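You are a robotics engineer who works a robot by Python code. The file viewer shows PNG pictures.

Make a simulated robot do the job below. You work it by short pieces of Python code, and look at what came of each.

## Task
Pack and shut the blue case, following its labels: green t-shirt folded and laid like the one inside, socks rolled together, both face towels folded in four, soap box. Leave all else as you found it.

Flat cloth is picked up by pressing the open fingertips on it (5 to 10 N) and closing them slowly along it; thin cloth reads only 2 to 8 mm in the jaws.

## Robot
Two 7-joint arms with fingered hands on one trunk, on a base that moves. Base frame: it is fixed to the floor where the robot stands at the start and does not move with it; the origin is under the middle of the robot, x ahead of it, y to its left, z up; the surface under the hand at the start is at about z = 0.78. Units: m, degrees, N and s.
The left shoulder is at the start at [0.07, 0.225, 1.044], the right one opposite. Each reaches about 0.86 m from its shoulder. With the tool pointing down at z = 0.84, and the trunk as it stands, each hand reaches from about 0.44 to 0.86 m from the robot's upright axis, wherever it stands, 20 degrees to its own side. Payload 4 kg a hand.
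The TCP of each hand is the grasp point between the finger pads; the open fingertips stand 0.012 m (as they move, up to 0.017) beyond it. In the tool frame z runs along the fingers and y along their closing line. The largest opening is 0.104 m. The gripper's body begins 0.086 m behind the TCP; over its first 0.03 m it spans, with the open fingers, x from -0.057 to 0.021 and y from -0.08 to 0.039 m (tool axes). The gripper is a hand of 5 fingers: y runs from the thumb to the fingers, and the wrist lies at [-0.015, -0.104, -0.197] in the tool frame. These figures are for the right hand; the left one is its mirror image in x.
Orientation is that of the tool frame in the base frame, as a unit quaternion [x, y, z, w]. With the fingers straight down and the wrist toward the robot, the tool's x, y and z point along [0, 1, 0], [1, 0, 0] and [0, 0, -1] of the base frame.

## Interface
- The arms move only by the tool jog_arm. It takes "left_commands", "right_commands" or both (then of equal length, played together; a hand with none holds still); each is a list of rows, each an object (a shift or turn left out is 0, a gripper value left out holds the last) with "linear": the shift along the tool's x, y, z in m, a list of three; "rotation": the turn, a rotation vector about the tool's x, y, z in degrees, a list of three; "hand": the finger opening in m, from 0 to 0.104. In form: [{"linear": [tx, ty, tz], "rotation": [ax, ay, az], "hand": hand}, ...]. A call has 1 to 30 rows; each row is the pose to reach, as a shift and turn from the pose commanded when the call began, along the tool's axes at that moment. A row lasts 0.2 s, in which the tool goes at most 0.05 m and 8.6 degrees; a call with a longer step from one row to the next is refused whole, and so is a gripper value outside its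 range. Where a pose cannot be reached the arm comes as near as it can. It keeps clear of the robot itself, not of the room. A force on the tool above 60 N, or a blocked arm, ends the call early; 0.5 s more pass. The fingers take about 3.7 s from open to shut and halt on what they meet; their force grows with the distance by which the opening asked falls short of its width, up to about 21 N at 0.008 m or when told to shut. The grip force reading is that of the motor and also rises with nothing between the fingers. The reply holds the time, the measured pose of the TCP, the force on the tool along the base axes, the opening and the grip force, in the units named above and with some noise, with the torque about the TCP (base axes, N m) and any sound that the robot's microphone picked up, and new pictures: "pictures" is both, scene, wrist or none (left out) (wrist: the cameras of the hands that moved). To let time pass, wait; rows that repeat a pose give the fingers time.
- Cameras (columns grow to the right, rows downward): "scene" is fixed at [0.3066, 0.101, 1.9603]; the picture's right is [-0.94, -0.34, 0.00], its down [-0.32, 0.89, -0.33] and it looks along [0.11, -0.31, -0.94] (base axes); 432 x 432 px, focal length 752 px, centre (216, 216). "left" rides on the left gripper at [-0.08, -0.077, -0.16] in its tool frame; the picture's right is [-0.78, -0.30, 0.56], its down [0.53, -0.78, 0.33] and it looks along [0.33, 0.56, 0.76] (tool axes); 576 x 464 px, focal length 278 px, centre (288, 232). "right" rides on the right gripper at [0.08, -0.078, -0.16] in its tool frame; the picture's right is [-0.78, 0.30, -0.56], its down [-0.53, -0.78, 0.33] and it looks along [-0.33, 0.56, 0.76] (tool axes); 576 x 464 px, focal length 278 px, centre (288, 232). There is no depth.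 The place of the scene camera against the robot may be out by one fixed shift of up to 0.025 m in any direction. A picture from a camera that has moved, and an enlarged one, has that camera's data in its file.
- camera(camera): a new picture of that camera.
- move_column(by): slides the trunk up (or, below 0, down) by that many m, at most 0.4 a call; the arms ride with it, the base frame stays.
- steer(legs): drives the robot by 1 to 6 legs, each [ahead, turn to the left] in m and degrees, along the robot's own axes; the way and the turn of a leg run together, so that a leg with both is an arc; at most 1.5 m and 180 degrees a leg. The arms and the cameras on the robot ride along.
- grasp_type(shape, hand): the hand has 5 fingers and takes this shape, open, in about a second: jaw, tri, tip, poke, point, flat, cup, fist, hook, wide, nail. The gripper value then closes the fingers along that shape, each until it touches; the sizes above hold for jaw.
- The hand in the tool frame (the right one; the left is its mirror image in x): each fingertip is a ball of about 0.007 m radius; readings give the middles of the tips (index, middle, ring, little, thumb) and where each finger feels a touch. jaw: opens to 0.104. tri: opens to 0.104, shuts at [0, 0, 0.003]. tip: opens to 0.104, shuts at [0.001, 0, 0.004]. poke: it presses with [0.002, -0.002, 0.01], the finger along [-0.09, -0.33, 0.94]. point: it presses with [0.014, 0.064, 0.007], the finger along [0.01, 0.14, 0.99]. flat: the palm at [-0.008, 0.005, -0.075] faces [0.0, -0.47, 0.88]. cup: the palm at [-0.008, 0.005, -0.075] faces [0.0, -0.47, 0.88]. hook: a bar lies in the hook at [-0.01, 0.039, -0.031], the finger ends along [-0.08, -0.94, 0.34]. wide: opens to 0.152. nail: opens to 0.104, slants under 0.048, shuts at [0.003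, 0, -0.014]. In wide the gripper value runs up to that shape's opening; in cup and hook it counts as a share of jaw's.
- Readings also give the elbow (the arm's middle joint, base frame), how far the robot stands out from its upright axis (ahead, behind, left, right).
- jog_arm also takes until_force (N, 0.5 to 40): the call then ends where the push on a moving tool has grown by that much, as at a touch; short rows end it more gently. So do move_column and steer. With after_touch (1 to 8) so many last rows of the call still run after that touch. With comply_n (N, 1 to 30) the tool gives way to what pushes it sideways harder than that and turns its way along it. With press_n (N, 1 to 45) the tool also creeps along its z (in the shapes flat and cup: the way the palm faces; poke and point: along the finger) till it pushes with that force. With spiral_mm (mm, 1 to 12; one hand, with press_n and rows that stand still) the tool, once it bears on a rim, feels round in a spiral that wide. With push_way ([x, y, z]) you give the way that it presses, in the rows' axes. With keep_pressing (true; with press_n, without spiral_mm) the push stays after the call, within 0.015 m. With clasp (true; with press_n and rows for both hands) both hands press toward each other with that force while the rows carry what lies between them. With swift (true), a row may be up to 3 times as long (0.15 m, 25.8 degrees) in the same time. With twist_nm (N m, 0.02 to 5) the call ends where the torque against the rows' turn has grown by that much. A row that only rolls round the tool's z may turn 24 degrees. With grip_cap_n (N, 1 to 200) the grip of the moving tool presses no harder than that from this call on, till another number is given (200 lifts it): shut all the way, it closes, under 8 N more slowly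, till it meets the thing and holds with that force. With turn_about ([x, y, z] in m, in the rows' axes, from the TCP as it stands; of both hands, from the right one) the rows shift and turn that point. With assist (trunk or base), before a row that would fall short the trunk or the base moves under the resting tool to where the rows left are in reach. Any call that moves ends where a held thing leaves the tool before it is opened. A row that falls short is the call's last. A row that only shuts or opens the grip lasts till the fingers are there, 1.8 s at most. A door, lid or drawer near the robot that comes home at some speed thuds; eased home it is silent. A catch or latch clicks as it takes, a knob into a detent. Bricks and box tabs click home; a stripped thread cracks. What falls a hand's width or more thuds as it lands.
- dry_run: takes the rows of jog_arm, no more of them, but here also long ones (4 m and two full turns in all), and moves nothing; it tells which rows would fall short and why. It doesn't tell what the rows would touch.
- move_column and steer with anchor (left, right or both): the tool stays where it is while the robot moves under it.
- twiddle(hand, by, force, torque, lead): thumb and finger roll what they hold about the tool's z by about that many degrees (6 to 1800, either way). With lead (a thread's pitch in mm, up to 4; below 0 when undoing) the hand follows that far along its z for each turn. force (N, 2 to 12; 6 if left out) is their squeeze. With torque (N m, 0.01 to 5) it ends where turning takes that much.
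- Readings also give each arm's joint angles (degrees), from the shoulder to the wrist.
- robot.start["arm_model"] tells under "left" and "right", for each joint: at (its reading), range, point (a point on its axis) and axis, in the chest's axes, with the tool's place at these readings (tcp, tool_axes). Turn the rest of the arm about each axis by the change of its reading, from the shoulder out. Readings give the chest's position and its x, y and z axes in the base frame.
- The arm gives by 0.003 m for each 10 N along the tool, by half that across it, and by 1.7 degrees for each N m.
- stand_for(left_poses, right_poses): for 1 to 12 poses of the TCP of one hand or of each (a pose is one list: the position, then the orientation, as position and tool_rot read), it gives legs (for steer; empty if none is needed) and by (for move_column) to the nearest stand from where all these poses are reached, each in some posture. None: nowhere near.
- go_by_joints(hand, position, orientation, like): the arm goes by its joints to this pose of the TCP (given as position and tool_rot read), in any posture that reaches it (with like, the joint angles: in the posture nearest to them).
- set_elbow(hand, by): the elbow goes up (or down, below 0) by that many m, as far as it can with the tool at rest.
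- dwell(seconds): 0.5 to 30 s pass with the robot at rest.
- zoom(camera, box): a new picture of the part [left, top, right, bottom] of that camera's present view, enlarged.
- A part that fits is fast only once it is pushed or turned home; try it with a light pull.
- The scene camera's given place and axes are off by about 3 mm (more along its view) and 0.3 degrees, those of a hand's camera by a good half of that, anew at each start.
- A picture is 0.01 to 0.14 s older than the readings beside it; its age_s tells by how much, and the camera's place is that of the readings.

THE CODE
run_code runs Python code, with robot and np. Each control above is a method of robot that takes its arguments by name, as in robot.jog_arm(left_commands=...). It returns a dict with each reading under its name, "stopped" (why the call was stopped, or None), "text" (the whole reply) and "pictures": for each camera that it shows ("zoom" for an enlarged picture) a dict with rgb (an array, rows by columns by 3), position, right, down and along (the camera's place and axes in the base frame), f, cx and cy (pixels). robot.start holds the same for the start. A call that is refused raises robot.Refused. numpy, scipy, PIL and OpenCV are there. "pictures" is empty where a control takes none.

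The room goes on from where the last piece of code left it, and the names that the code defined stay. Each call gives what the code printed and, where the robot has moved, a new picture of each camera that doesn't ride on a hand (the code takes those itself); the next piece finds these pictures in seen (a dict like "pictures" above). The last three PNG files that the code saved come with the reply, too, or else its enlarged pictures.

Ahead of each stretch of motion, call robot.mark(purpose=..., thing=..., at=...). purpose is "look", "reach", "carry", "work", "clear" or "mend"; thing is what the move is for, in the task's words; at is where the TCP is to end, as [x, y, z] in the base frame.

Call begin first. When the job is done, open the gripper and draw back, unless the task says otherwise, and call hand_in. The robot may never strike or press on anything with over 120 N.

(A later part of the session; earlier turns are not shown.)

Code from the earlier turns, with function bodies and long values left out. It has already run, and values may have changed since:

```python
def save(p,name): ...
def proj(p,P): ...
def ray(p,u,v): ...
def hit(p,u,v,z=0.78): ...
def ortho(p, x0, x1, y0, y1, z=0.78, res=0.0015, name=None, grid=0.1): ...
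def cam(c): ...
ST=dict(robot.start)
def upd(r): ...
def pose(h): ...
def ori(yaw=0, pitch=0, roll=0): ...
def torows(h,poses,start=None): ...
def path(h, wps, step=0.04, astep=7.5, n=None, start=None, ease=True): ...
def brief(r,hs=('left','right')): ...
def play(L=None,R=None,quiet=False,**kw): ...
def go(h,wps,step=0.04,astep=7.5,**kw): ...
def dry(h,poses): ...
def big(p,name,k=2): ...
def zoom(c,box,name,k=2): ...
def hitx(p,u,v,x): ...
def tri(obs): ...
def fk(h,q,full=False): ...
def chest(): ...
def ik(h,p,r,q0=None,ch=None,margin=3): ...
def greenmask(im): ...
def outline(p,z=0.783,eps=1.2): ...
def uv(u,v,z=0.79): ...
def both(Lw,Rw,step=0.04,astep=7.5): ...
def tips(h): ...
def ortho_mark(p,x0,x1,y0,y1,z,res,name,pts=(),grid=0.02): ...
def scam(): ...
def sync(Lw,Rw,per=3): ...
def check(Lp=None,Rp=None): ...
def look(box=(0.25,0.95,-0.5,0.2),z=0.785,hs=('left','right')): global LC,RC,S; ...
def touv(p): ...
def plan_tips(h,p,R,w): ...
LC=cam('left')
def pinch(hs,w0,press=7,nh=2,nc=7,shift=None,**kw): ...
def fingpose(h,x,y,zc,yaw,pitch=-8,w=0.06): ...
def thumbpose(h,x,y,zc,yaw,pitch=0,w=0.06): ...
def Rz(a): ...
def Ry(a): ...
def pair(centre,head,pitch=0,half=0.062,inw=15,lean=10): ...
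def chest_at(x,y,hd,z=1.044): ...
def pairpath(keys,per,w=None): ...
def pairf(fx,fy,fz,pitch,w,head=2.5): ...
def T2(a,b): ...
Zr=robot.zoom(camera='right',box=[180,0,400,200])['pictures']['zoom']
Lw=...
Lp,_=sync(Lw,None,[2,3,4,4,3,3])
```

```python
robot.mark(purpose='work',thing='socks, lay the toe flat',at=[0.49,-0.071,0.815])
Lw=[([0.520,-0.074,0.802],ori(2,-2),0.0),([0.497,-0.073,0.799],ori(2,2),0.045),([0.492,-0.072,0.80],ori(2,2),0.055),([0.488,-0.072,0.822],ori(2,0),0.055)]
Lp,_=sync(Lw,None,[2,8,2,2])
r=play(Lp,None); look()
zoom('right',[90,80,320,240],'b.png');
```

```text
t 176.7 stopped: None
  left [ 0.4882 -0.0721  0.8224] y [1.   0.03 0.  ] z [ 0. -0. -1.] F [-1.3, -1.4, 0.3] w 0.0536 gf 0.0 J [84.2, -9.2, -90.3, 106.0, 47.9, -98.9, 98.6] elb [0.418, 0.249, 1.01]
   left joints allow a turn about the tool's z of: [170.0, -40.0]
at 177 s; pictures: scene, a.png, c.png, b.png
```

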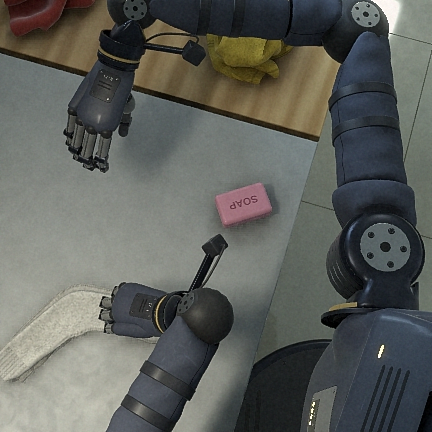

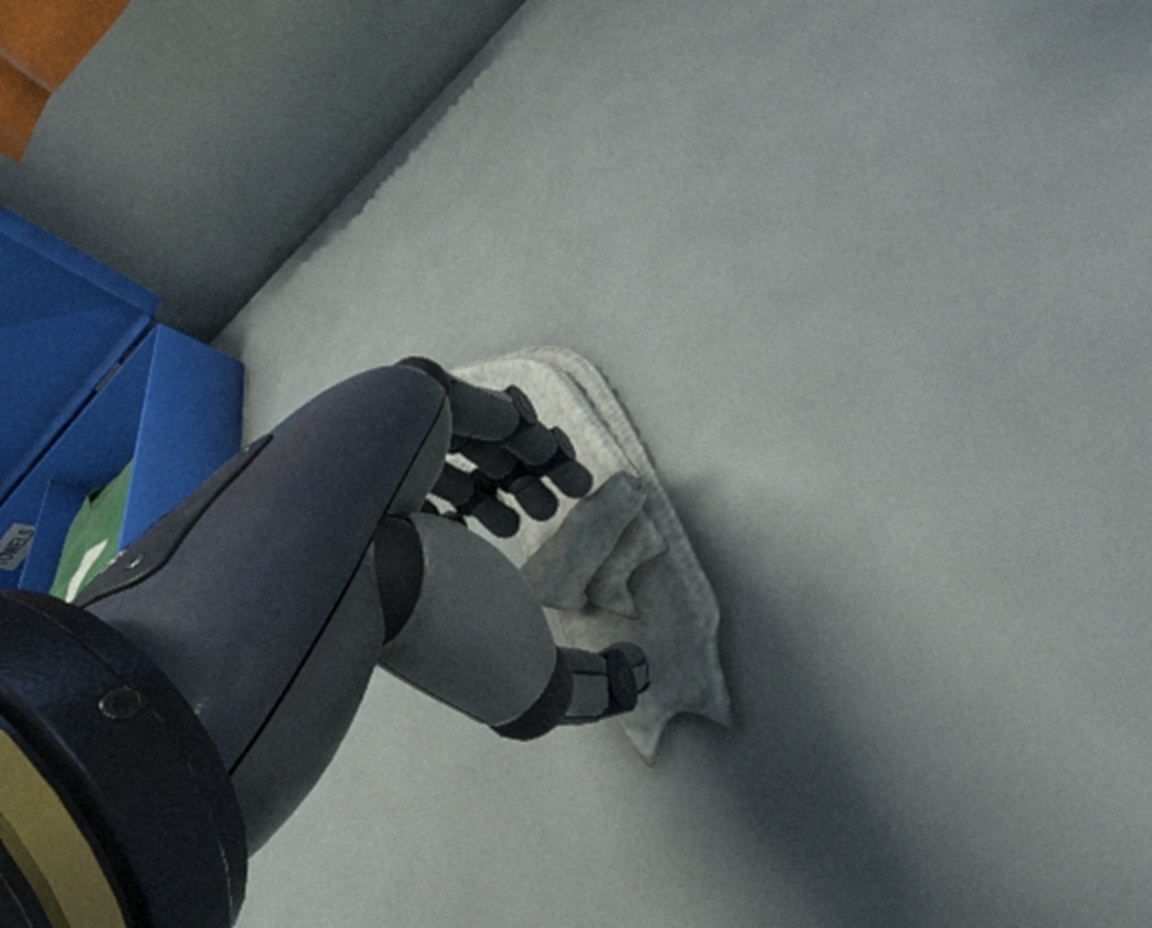

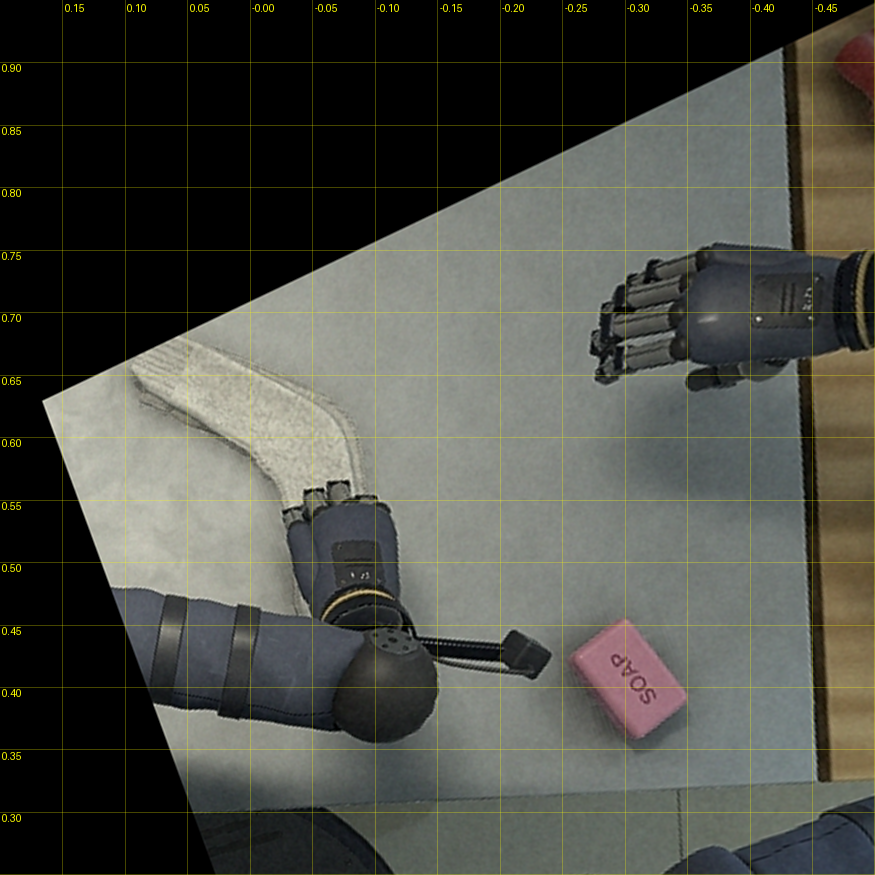

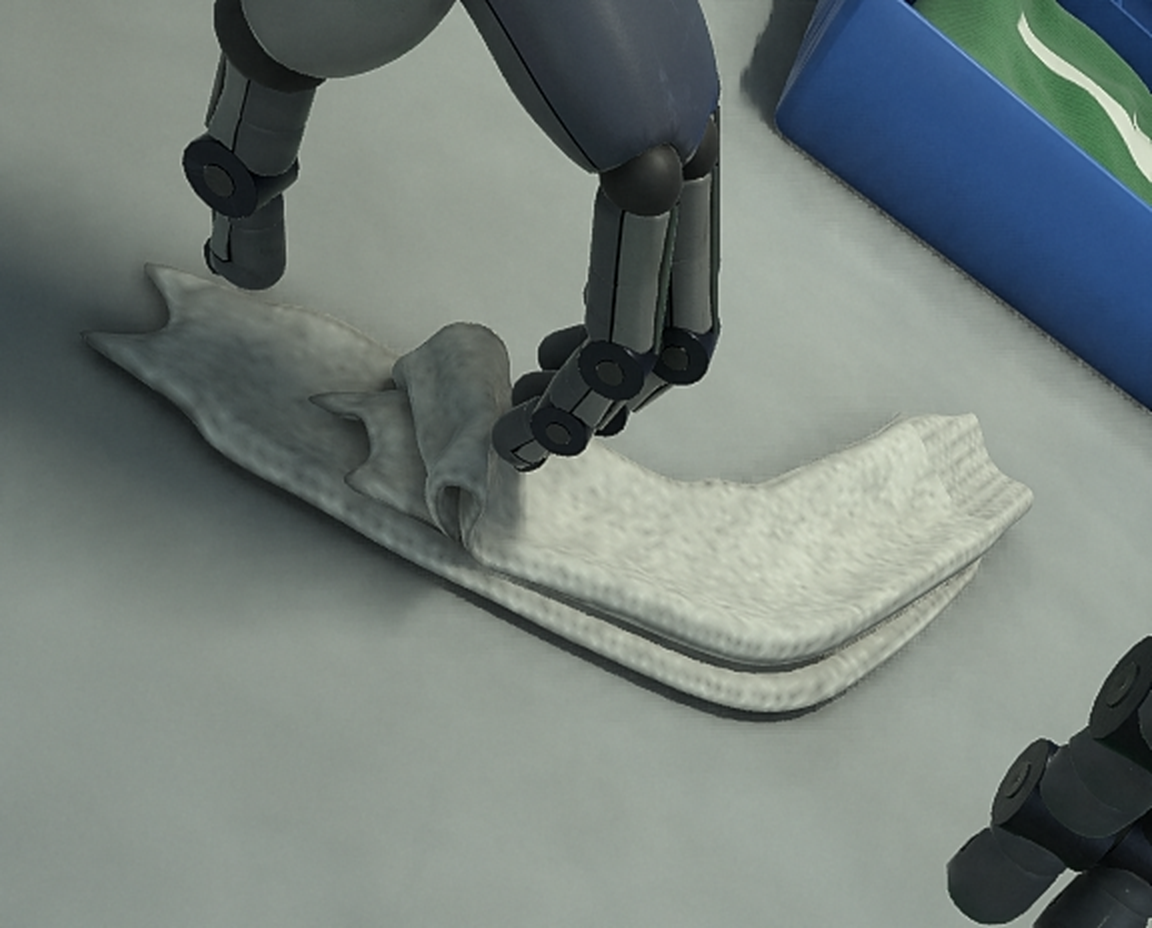

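```python
Zr=robot.zoom(camera='right',box=[90,80,320,240])['pictures']['zoom']
for n,a,b in [('tip L',(633,617),(311,400)),('tip R',(668,550),(346,480)),('notch',(628,578),(368,440)),('s2 tipL',(652,764),(147,264)),('s2 tipR',(732,727),(84,335))]:
    print(n,tri([(LC,a[0]/2,a[1]/2),(Zr,b[0]/2,b[1]/2)]))
ortho_mark(LC,0.41,0.58,-0.14,0.0,0.79,0.0002,'a.png',tips('left'));
```

```text
tip L (array([ 0.47459256, -0.06859893,  0.78737904]), [0.0024, 0.0024])
tip R (array([ 0.49160787, -0.0918855 ,  0.79056487]), [0.0012, 0.0012])
notch (array([ 0.49010614, -0.07142308,  0.78744571]), [0.0016, 0.0016])
s2 tipL (array([ 0.4267168 , -0.05596903,  0.78574777]), [0.0016, 0.0016])
s2 tipR (array([ 0.42846309, -0.08764348,  0.78440577]), [0.0018, 0.0018])
at 177 s; pictures: a.png
```

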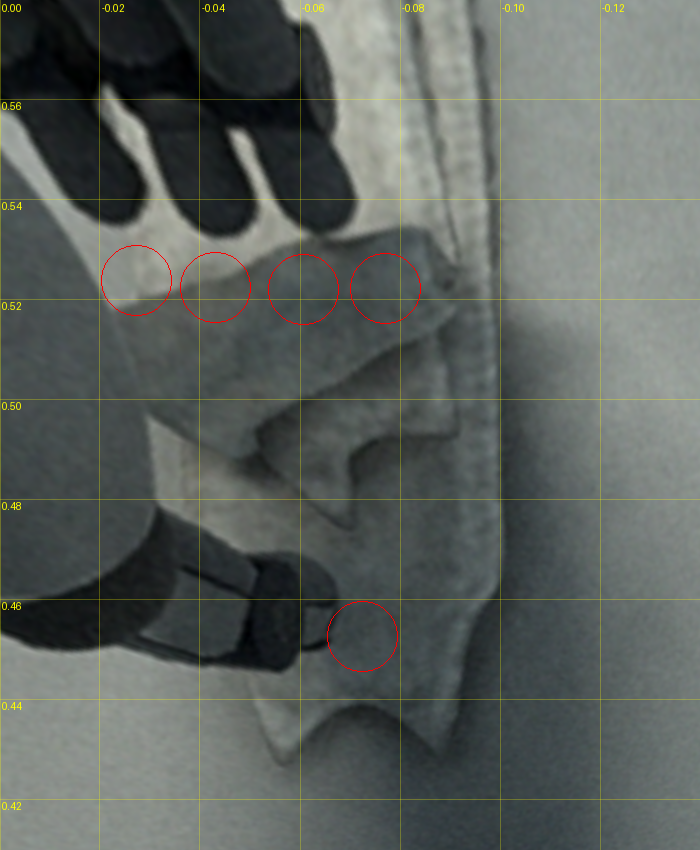

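```python
Lw=[([0.513,-0.067,0.822],ori(1),0.034),([0.513,-0.067,0.798],ori(1),0.034)]
Lp,_=sync(Lw,None,[4,3])
r=play(Lp,None,quiet=True)
rows=[{'linear':[0,0,0],'hand':0.034}]*2+[{'linear':[0,-0.021*i/7,0],'hand':0.034+0.042*i/7} for i in range(1,8)]
r=upd(robot.jog_arm(left_commands=rows,press_n=4)); brief(r,['left'])
look(); zoom('right',[90,80,320,240],'b.png');
```

```text
t 181.0 stopped: None
  left [ 0.4925 -0.0674  0.7936] y [1.   0.02 0.01] z [ 0.01  0.   -1.  ] F [1.6, -2.2, 3.7] w 0.0733 gf 6.9 J [81.9, -8.1, -93.9, 105.6, 44.7, -95.8, 98.3] elb [0.416, 0.254, 0.996]
   left joints allow a turn about the tool's z of: [170.0, -40.0]
at 182 s; pictures: scene, a.png, c.png, b.png
```

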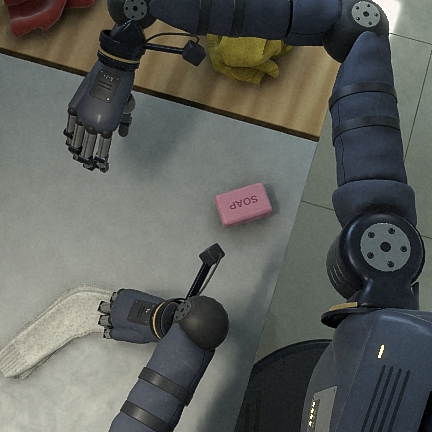

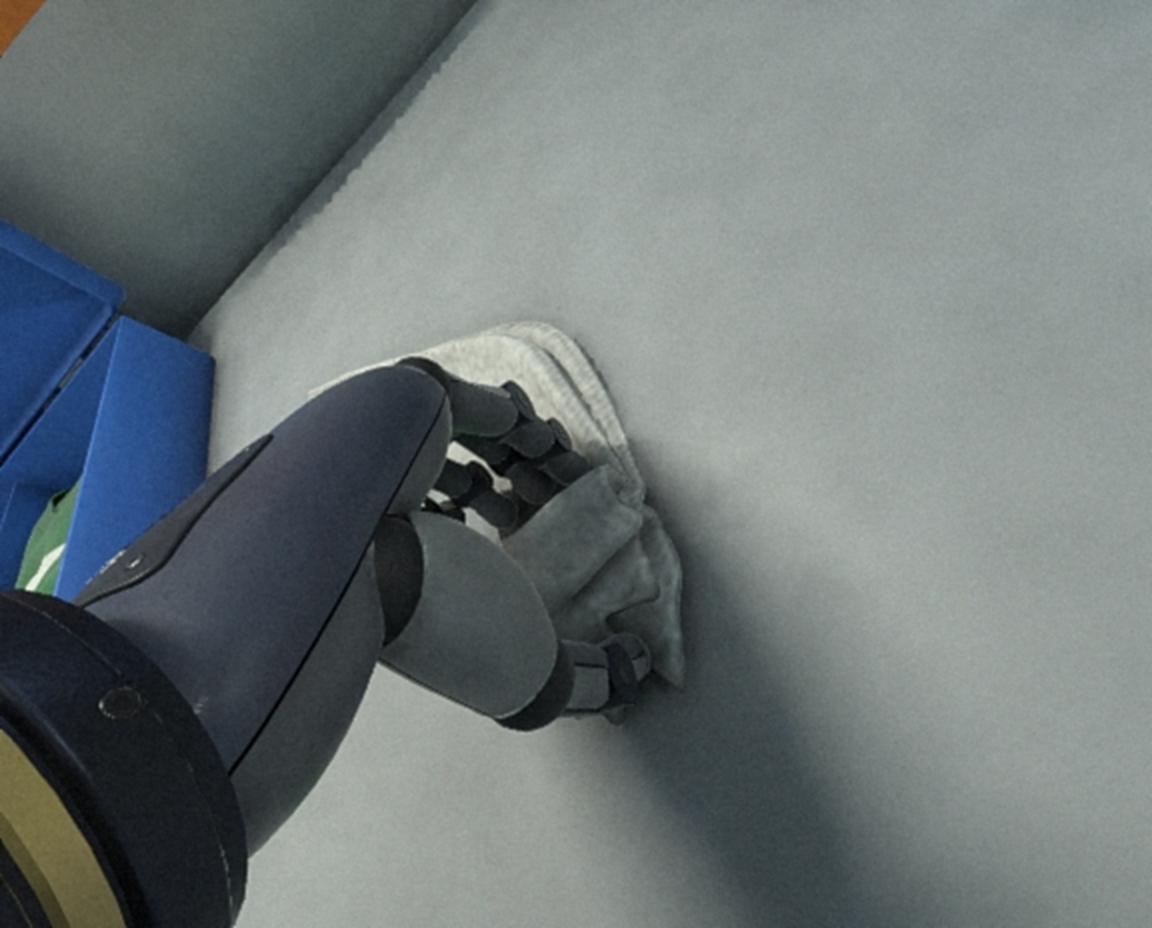

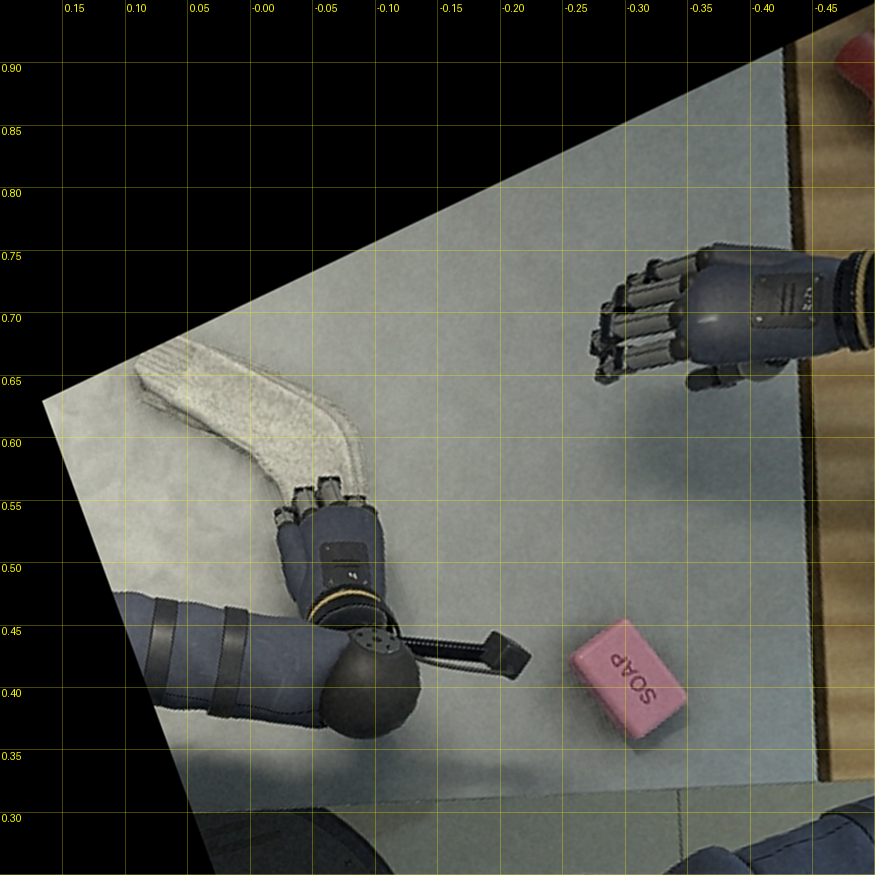

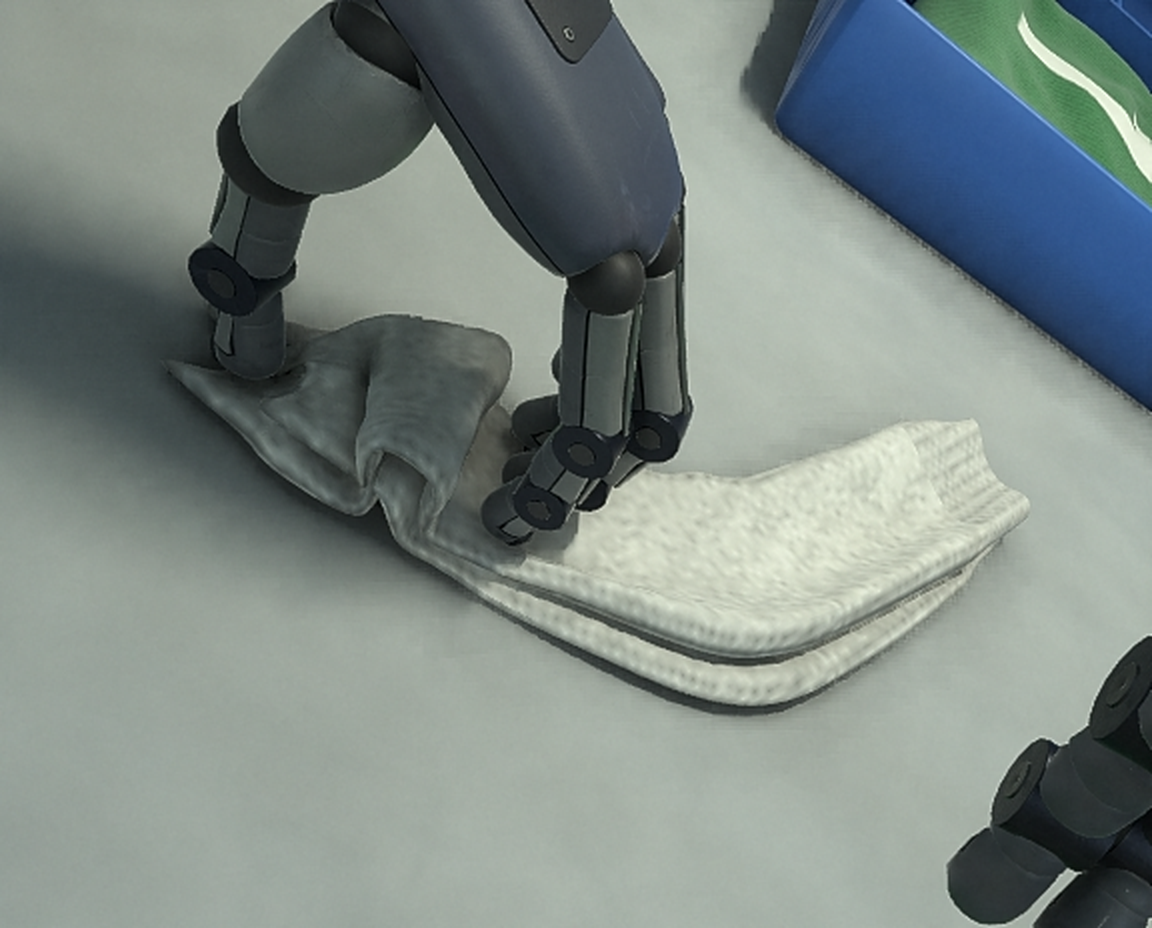

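```python
import inspect
look(box=(0.35,0.75,-0.25,0.15),z=0.79)
print(ST.keys())
print(np.round(tips('left'),4))
for k in ST:
    if k.startswith('left'): print(k,ST[k])
```

```text
dict_keys(['stopped', 'text', 't', 'left_position', 'left_tool_rot', 'left_force', 'left_torque', 'left_grip_width', 'left_finger_force', 'left_shape', 'left_fingertips', 'left_joint angles', 'left_elbow', 'right_position', 'right_tool_rot', 'right_force', 'right_torque', 'right_grip_width', 'right_finger_force', 'right_shape', 'right_fingertips', 'right_joint angles', 'right_elbow', 'trunk travel left (down, up)', 'robot x, y, heading', 'stands out', 'chest position', 'chest axes', 'pictures', 'arm_model', "left joints allow a turn about the tool's z of", "right joints allow a turn about the tool's z of", 'left_mean force', 'right_mean force', 'stopped in row 3 (right hand)', 'right_touch'])
[[ 0.5372 -0.073   0.7891]
 [ 0.5385 -0.0554  0.7906]
 [ 0.5333 -0.0384  0.7941]
 [ 0.5343 -0.0234  0.8066]
 [ 0.4541 -0.0687  0.7911]]
left_position [0.4925, -0.0674, 0.7936]
left_tool_rot [0.7, 0.714, 0.003, 0.001]
left_force [1.6, -2.2, 3.7]
left_torque [0.52, -0.35, 0.16]
left_grip_width 0.0733
left_finger_force 6.9
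left_shape jaw
left_fingertips [[-0.0065, 0.0446, 0.0047], [0.0111, 0.0462, 0.0033], [0.0282, 0.0414, -0.0002], [0.0432, 0.0427, -0.0126], [-0.0005, -0.0384, 0.0023]]
left_joint angles [81.9, -8.1, -93.9, 105.6, 44.7, -95.8, 98.3]
left_elbow [0.416, 0.254, 0.996]
left joints allow a turn about the tool's z of [170.0, -40.0]
left_mean force [-1.03, -1.03, 5.11]
at 182 s; pictures: a.png, b.png, c.png
```

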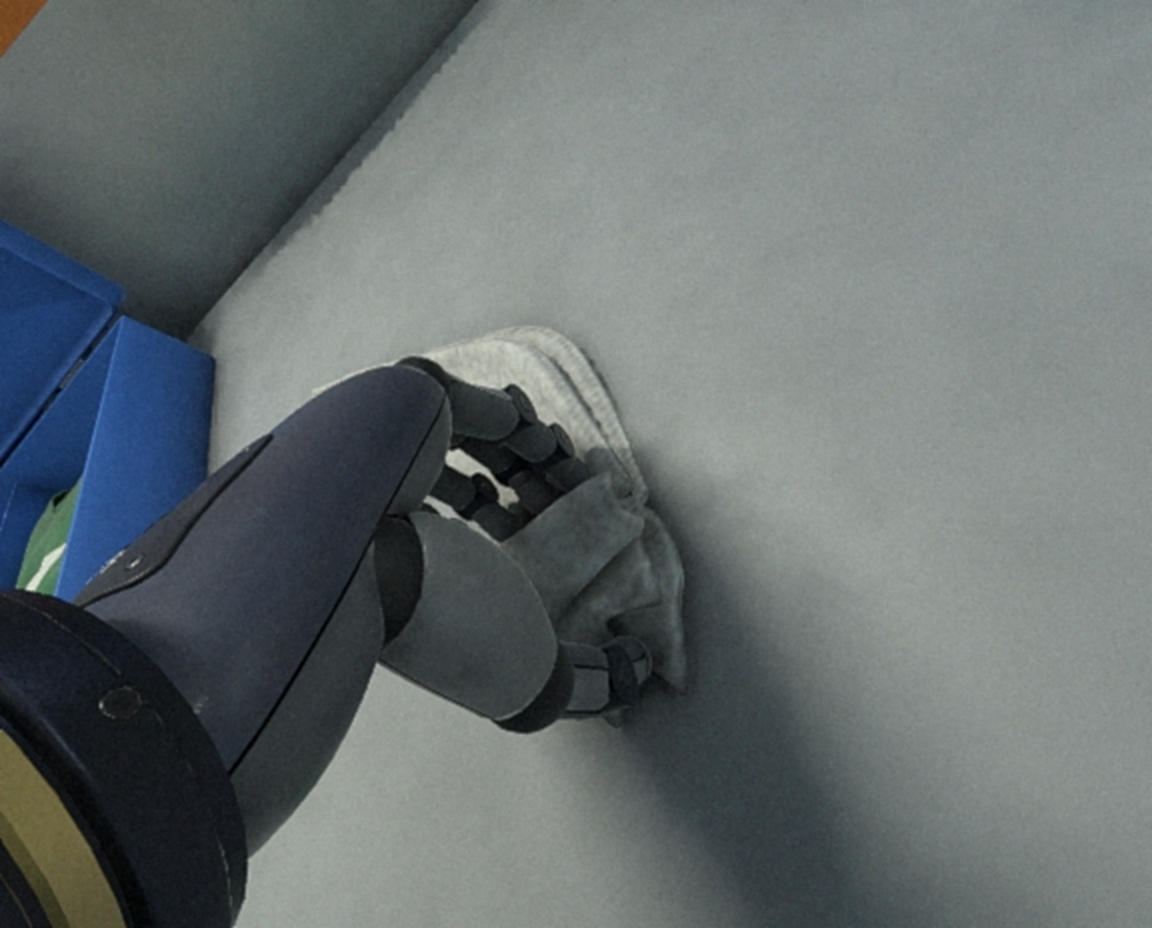

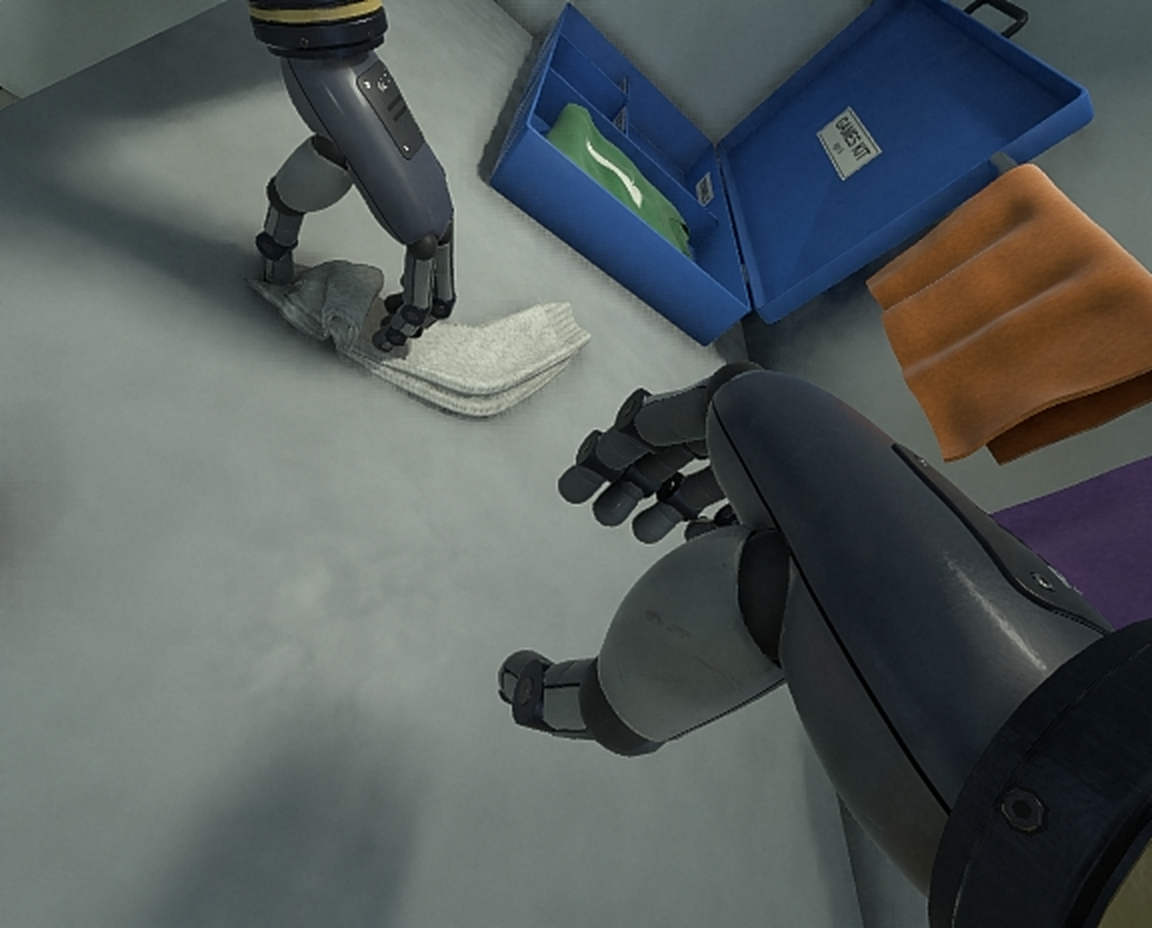

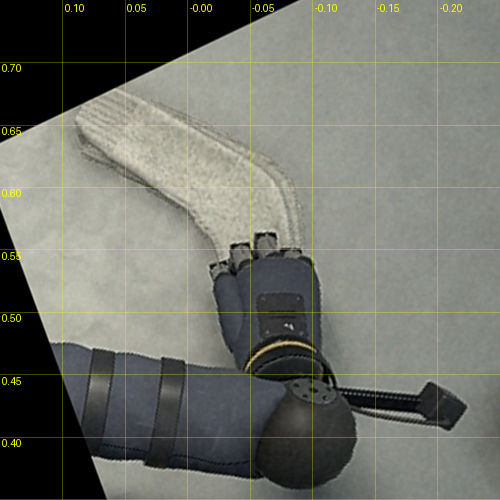

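```python
Z=zoom('right',[105,110,235,215],'a.png')
Z2=zoom('left',[230,200,370,380],'b.png')
```

```text
at 182 s; pictures: a.png, b.png
```

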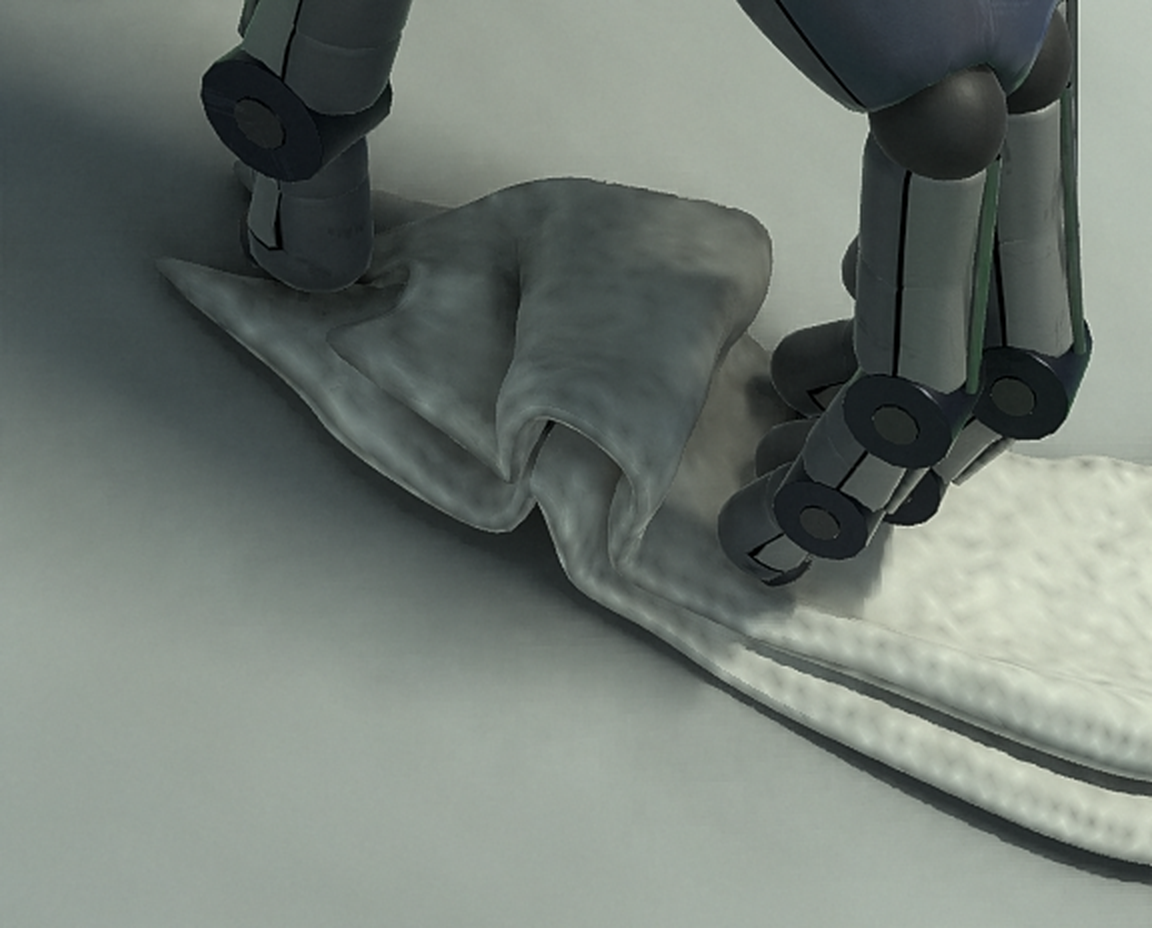

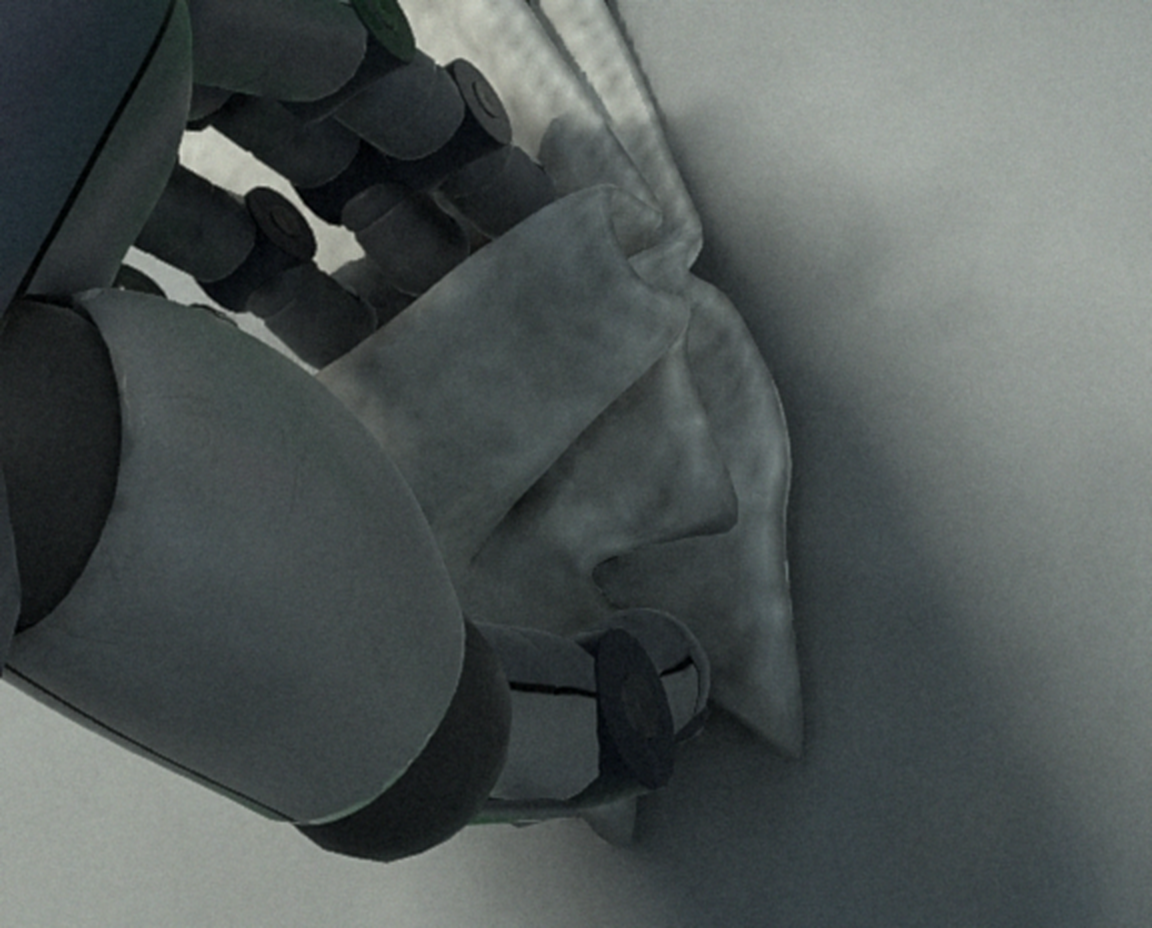

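```python
for nm,a,b in [('low toe corner',(160,263),(800,757)),('top toe corner',(330,342),(735,527)),('tuck rear foot',(510,482),(686,345)),('tuck top front',(630,480),(610,188)),('tuck front foot',(620,567),(660,218)),('low buckle rear',(500,530),(760,350)),('low buckle front',(580,590),(700,245))]:
    print(nm, tri([(Z,*a),(Z2,*b)]))
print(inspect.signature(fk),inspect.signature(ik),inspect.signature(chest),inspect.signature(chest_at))
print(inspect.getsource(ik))
for h in('left','right'):
    print(h,[j['range'] for j in robot.start['arm_model'][h]['joints']] if 'joints' in robot.start['arm_model'][h] else robot.start['arm_model'][h])
```

```text
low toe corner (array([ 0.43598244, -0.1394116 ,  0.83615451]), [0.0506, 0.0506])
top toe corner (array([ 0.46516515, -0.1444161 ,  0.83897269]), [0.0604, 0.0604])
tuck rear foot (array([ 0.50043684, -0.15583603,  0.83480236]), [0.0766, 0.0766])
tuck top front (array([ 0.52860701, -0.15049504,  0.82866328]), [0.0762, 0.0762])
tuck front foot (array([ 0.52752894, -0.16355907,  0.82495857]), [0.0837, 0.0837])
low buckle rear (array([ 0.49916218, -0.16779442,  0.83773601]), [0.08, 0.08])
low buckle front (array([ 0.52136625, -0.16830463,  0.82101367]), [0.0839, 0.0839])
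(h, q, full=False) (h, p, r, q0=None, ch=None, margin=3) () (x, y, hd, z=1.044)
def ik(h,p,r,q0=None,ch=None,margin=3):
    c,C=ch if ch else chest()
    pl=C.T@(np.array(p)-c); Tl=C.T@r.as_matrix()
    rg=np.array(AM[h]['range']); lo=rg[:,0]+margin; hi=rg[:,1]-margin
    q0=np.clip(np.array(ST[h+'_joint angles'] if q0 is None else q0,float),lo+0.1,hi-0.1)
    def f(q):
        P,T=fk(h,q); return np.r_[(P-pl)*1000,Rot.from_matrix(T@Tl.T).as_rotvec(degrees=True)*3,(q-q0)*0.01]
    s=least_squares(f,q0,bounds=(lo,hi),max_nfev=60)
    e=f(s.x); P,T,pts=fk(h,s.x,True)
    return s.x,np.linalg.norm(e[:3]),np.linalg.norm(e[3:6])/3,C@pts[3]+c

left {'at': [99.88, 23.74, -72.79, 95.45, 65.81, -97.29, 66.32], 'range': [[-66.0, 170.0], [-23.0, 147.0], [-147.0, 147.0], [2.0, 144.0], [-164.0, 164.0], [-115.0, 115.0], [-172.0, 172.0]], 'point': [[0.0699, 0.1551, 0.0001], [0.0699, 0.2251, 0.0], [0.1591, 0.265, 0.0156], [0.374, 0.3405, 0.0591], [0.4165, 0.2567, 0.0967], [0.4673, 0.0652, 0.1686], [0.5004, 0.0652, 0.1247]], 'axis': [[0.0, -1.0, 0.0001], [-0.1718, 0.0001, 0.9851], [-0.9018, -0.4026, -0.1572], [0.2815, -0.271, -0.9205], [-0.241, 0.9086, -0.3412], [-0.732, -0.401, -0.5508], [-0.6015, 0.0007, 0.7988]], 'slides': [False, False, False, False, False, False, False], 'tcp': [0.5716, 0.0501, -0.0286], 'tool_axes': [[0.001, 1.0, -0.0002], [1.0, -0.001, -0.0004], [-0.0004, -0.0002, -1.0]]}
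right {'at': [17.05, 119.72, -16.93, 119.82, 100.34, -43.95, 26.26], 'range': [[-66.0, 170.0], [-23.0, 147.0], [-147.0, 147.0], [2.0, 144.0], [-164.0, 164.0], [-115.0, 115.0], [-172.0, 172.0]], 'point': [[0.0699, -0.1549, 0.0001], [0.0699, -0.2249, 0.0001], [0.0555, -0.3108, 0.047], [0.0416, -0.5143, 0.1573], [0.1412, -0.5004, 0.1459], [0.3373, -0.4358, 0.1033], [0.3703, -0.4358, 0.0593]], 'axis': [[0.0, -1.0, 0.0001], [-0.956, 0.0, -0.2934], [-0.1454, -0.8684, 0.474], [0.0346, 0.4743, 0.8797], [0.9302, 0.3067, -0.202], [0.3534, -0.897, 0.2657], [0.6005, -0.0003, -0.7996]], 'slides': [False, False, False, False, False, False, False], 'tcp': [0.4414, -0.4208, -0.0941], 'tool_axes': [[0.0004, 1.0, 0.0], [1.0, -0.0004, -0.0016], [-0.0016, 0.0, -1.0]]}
at 182 s; pictures: none, as the robot has not moved
```

```python
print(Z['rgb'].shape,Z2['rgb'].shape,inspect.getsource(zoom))
k1=Z['rgb'].shape[1]/1152; k2=Z2['rgb'].shape[1]/1152
for nm,a,b in [('low toe corner',(160,263),(800,757)),('top toe corner',(330,342),(735,527)),('tuck rear foot',(510,482),(686,345)),('tuck top front',(630,480),(610,188)),('tuck front foot',(620,567),(660,218)),('low buckle rear',(500,530),(760,350)),('low buckle front',(580,590),(700,245))]:
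    q,e=tri([(Z,a[0]*k1,a[1]*k1),(Z2,b[0]*k2,b[1]*k2)]); print(nm,np.round(q,4),e)
print(ST['t'],pose('left')[0])
```

```text
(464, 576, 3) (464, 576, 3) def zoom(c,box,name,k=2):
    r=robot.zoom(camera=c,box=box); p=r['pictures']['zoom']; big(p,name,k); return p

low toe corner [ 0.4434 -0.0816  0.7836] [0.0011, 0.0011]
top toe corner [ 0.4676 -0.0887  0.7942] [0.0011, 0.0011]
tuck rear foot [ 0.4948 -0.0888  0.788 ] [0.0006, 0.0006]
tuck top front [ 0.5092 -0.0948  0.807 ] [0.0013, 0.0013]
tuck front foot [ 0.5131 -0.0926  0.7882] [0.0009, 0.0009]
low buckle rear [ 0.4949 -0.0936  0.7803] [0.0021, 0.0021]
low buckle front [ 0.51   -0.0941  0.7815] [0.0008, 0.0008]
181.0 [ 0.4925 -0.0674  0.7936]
at 182 s; pictures: none, as the robot has not moved
```

```python
for h,hd,p in [('left',0,(0.49,-0.067,0.81)),('left',0,(0.56,-0.06,0.81)),('left',30,(0.60,-0.04,0.81)),('right',0,(0.50,-0.067,0.81)),('right',30,(0.59,-0.05,0.81)),('right',62,(0.64,0.02,0.81))]:
    print(h,hd,p)
    for sg in(1,-1):
        q=None
        for pt in ([0,20,35,45] if sg>0 else [-15,-30,-40,-50,-60]):
            q,e,ea,el=ik(h,p,ori(hd,pt),q)
            print('   ',pt,np.round(q),round(e,1),round(ea,1),np.round(el,2))
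```

```text
left 0 (0.49, -0.067, 0.81)
    0 [ 83.  -8. -92. 107.  47. -96.  97.] 0.0 0.0 [0.42 0.26 1.  ]
    20 [  85.  -11. -103.  114.   27. -103.  109.] 0.0 0.0 [0.42 0.24 1.01]
    35 [  85.  -15. -113.  116.   13. -110.  117.] 0.0 0.0 [0.42 0.22 1.01]
    45 [  91.  -20. -122.  115.   11. -112.  127.] 3.6 2.5 [0.42 0.19 1.04]
    -15 [ 81.  -8. -86.  97.  60. -96.  87.] 0.0 0.0 [0.42 0.26 0.99]
    -30 [ 79. -10. -81.  85.  71. -98.  77.] 0.0 0.0 [0.41 0.24 0.98]
    -40 [  78.  -12.  -79.   75.   77. -101.   70.] 0.0 0.0 [0.41 0.23 0.98]
    -50 [  77.  -16.  -77.   64.   83. -105.   64.] 0.0 0.0 [0.41 0.21 0.98]
    -60 [  77.  -20.  -77.   51.   89. -108.   57.] 0.0 0.0 [0.41 0.19 0.98]
left 0 (0.56, -0.06, 0.81)
    0 [ 84.  -7. -91.  95.  47. -88.  87.] 0.0 0.0 [0.42 0.26 1.01]
    20 [  84.   -7. -100.  105.   25.  -92.  101.] 0.0 0.0 [0.42 0.26 1.  ]
    35 [  83.   -9. -110.  107.    9.  -98.  109.] 0.0 0.0 [0.42 0.25 1.  ]
    45 [  82.  -12. -116.  106.   -1. -103.  114.] 0.0 0.0 [0.42 0.23 0.99]
    -15 [ 82.  -9. -84.  83.  60. -90.  75.] 0.0 0.0 [0.42 0.25 1.  ]
    -30 [ 81. -14. -80.  67.  70. -95.  63.] 0.0 0.0 [0.42 0.22 1.  ]
    -40 [ 81. -18. -78.  54.  76. -99.  55.] 0.0 0.0 [0.41 0.2  1.  ]
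    -50 [ 87. -20. -90.  44.  97. -95.  50.] 5.6 2.4 [0.42 0.19 1.03]
    -60 [ 86. -20. -90.  39. 102. -97.  47.] 15.7 6.7 [0.41 0.19 1.02]
left 30 (0.6, -0.04, 0.81)
    0 [  83.  -14.  -90.   79.   47. -101.  104.] 0.0 0.0 [0.42 0.22 1.01]
    20 [  85.  -19. -101.   83.   35. -107.  114.] 0.0 0.0 [0.42 0.19 1.01]
    35 [  81.  -20. -106.   85.   21. -112.  115.] 3.8 2.5 [0.41 0.19 0.99]
    45 [  81.  -20. -111.   86.   13. -112.  116.] 10.1 6.5 [0.41 0.19 0.99]
    -15 [ 82. -13. -83.  71.  57. -99.  95.] 0.0 0.0 [0.42 0.23 1.  ]
    -30 [ 80. -13. -76.  61.  66. -98.  86.] 0.0 0.0 [0.42 0.22 0.99]
    -40 [ 79. -15. -73.  51.  72. -99.  79.] 0.0 0.0 [0.41 0.21 0.99]
    -50 [  79.  -19.  -69.   38.   76. -101.   70.] 0.0 0.0 [0.41 0.19 0.99]
    -60 [ 85. -20. -90.  27. 107. -96.  63.] 3.7 1.6 [0.41 0.19 1.02]
right 0 (0.5, -0.067, 0.81)
    0 [  63.   47.  -70.  141.   44. -112.   94.] 11.2 4.3 [ 0.47 -0.36  0.94]
    20 [ 100.   26. -121.  141.   42. -112.  135.] 30.2 10.5 [ 0.53 -0.25  1.09]
    35 [ 111.   -2. -144.  141.   48. -112.  169.] 29.5 9.5 [ 0.5  -0.1   1.15]
    45 [ 113.   -5. -144.  141.   51. -112.  169.] 30.7 13.5 [ 0.49 -0.08  1.16]
    -15 [ 80.  54. -83. 137.  63. -97.  96.] 0.0 0.0 [ 0.47 -0.39  1.01]
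    -30 [ 79.  53. -79. 126.  79. -95.  87.] 0.0 0.0 [ 0.47 -0.39  1.01]
    -40 [ 78.  52. -78. 119.  87. -96.  81.] 0.0 0.0 [ 0.48 -0.38  1.  ]
    -50 [ 77.  50. -78. 111.  95. -98.  76.] 0.0 0.0 [ 0.48 -0.37  0.99]
    -60 [  75.   48.  -78.  103.  102. -101.   71.] 0.0 0.0 [ 0.49 -0.36  0.99]
right 30 (0.59, -0.05, 0.81)
    0 [ 71.  59. -75. 128.  51. -72.  56.] 0.0 0.0 [ 0.45 -0.42  0.99]
    20 [ 59.  67. -76. 138.  19. -60.  70.] 0.0 0.0 [ 0.41 -0.45  0.97]
    35 [ 47.  70. -76. 140. -12. -54.  85.] 0.0 0.0 [ 0.38 -0.47  0.96]
    45 [ 39.  70. -77. 138. -35. -54.  97.] 0.0 0.0 [ 0.37 -0.47  0.94]
    -15 [ 85.  53. -86. 117.  70. -77.  51.] 0.0 0.0 [ 0.48 -0.39  1.02]
    -30 [ 86.  46. -87. 105.  83. -86.  44.] 0.0 0.0 [ 0.5  -0.35  1.03]
    -40 [ 86.  40. -87.  95.  89. -93.  40.] 0.0 0.0 [ 0.51 -0.32  1.03]
    -50 [  86.   35.  -88.   85.   94. -100.   36.] 0.0 0.0 [ 0.52 -0.29  1.02]
    -60 [  85.   29.  -90.   74.   98. -107.   32.] 0.0 0.0 [ 0.53 -0.26  1.02]
right 62 (0.64, 0.02, 0.81)
    0 [ 82.  49. -86. 106.  77. -53.  12.] 0.0 0.0 [ 0.49 -0.37  1.01]
    20 [ 72.  59. -83. 113.  65. -30.  15.] 0.0 0.0 [ 0.45 -0.42  0.99]
    35 [ 56.  62. -73. 114.  52. -12.  19.] 0.0 0.0 [ 0.42 -0.44  0.95]
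    45 [ 41.  61. -62. 113.  48.  -2.  16.] 0.0 0.0 [ 0.4  -0.44  0.92]
    -15 [ 92.  39. -95.  96.  87. -64.  11.] 0.0 0.0 [ 0.51 -0.32  1.05]
    -30 [ 94.  29. -98.  84.  93. -78.   7.] 0.0 0.0 [ 0.53 -0.26  1.06]
    -40 [ 94.  22. -99.  74.  96. -86.   5.] 0.0 0.0 [ 0.53 -0.22  1.06]
    -50 [  93.   15. -102.   63.   98.  -95.    1.] 0.0 0.0 [ 0.53 -0.18  1.06]
    -60 [  92.    6. -104.   50.   99. -103.   -4.] 0.0 0.0 [ 0.53 -0.13  1.05]
at 182 s; pictures: none, as the robot has not moved
```

```python
robot.mark(purpose='reach',thing='socks',at=[0.462,-0.068,0.793])
Lp=sync([((0.493,-0.068,0.822),ori(1,2),0.073),((0.468,-0.068,0.824),ori(1,2),0.047),((0.462,-0.068,0.797),ori(1,2),0.047)],None,[2,3,3])[0]
if check(Lp): 
    r=play(Lp)
    Z=zoom('right',[95,100,235,213],'a.png'); Z2=zoom('left',[220,200,380,330],'b.png')
    print(np.round(tips('left'),4))
```

```text
t 183.9 stopped: None
  left [ 0.4612 -0.0682  0.7955] y [1.   0.02 0.03] z [ 0.03  0.   -1.  ] F [-1.5, -0.5, 0.9] w 0.0466 gf 0.0 J [81.6, -9.1, -94.8, 111.1, 43.7, -100.1, 103.4] elb [0.416, 0.249, 0.995]
   left joints allow a turn about the tool's z of: [180.0, -40.0]
[[ 0.491  -0.0735  0.7929]
 [ 0.4921 -0.0565  0.7926]
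 [ 0.4928 -0.0399  0.7949]
 [ 0.4939 -0.0257  0.8072]
 [ 0.43   -0.0683  0.7916]]
at 184 s; pictures: scene, a.png, b.png
```

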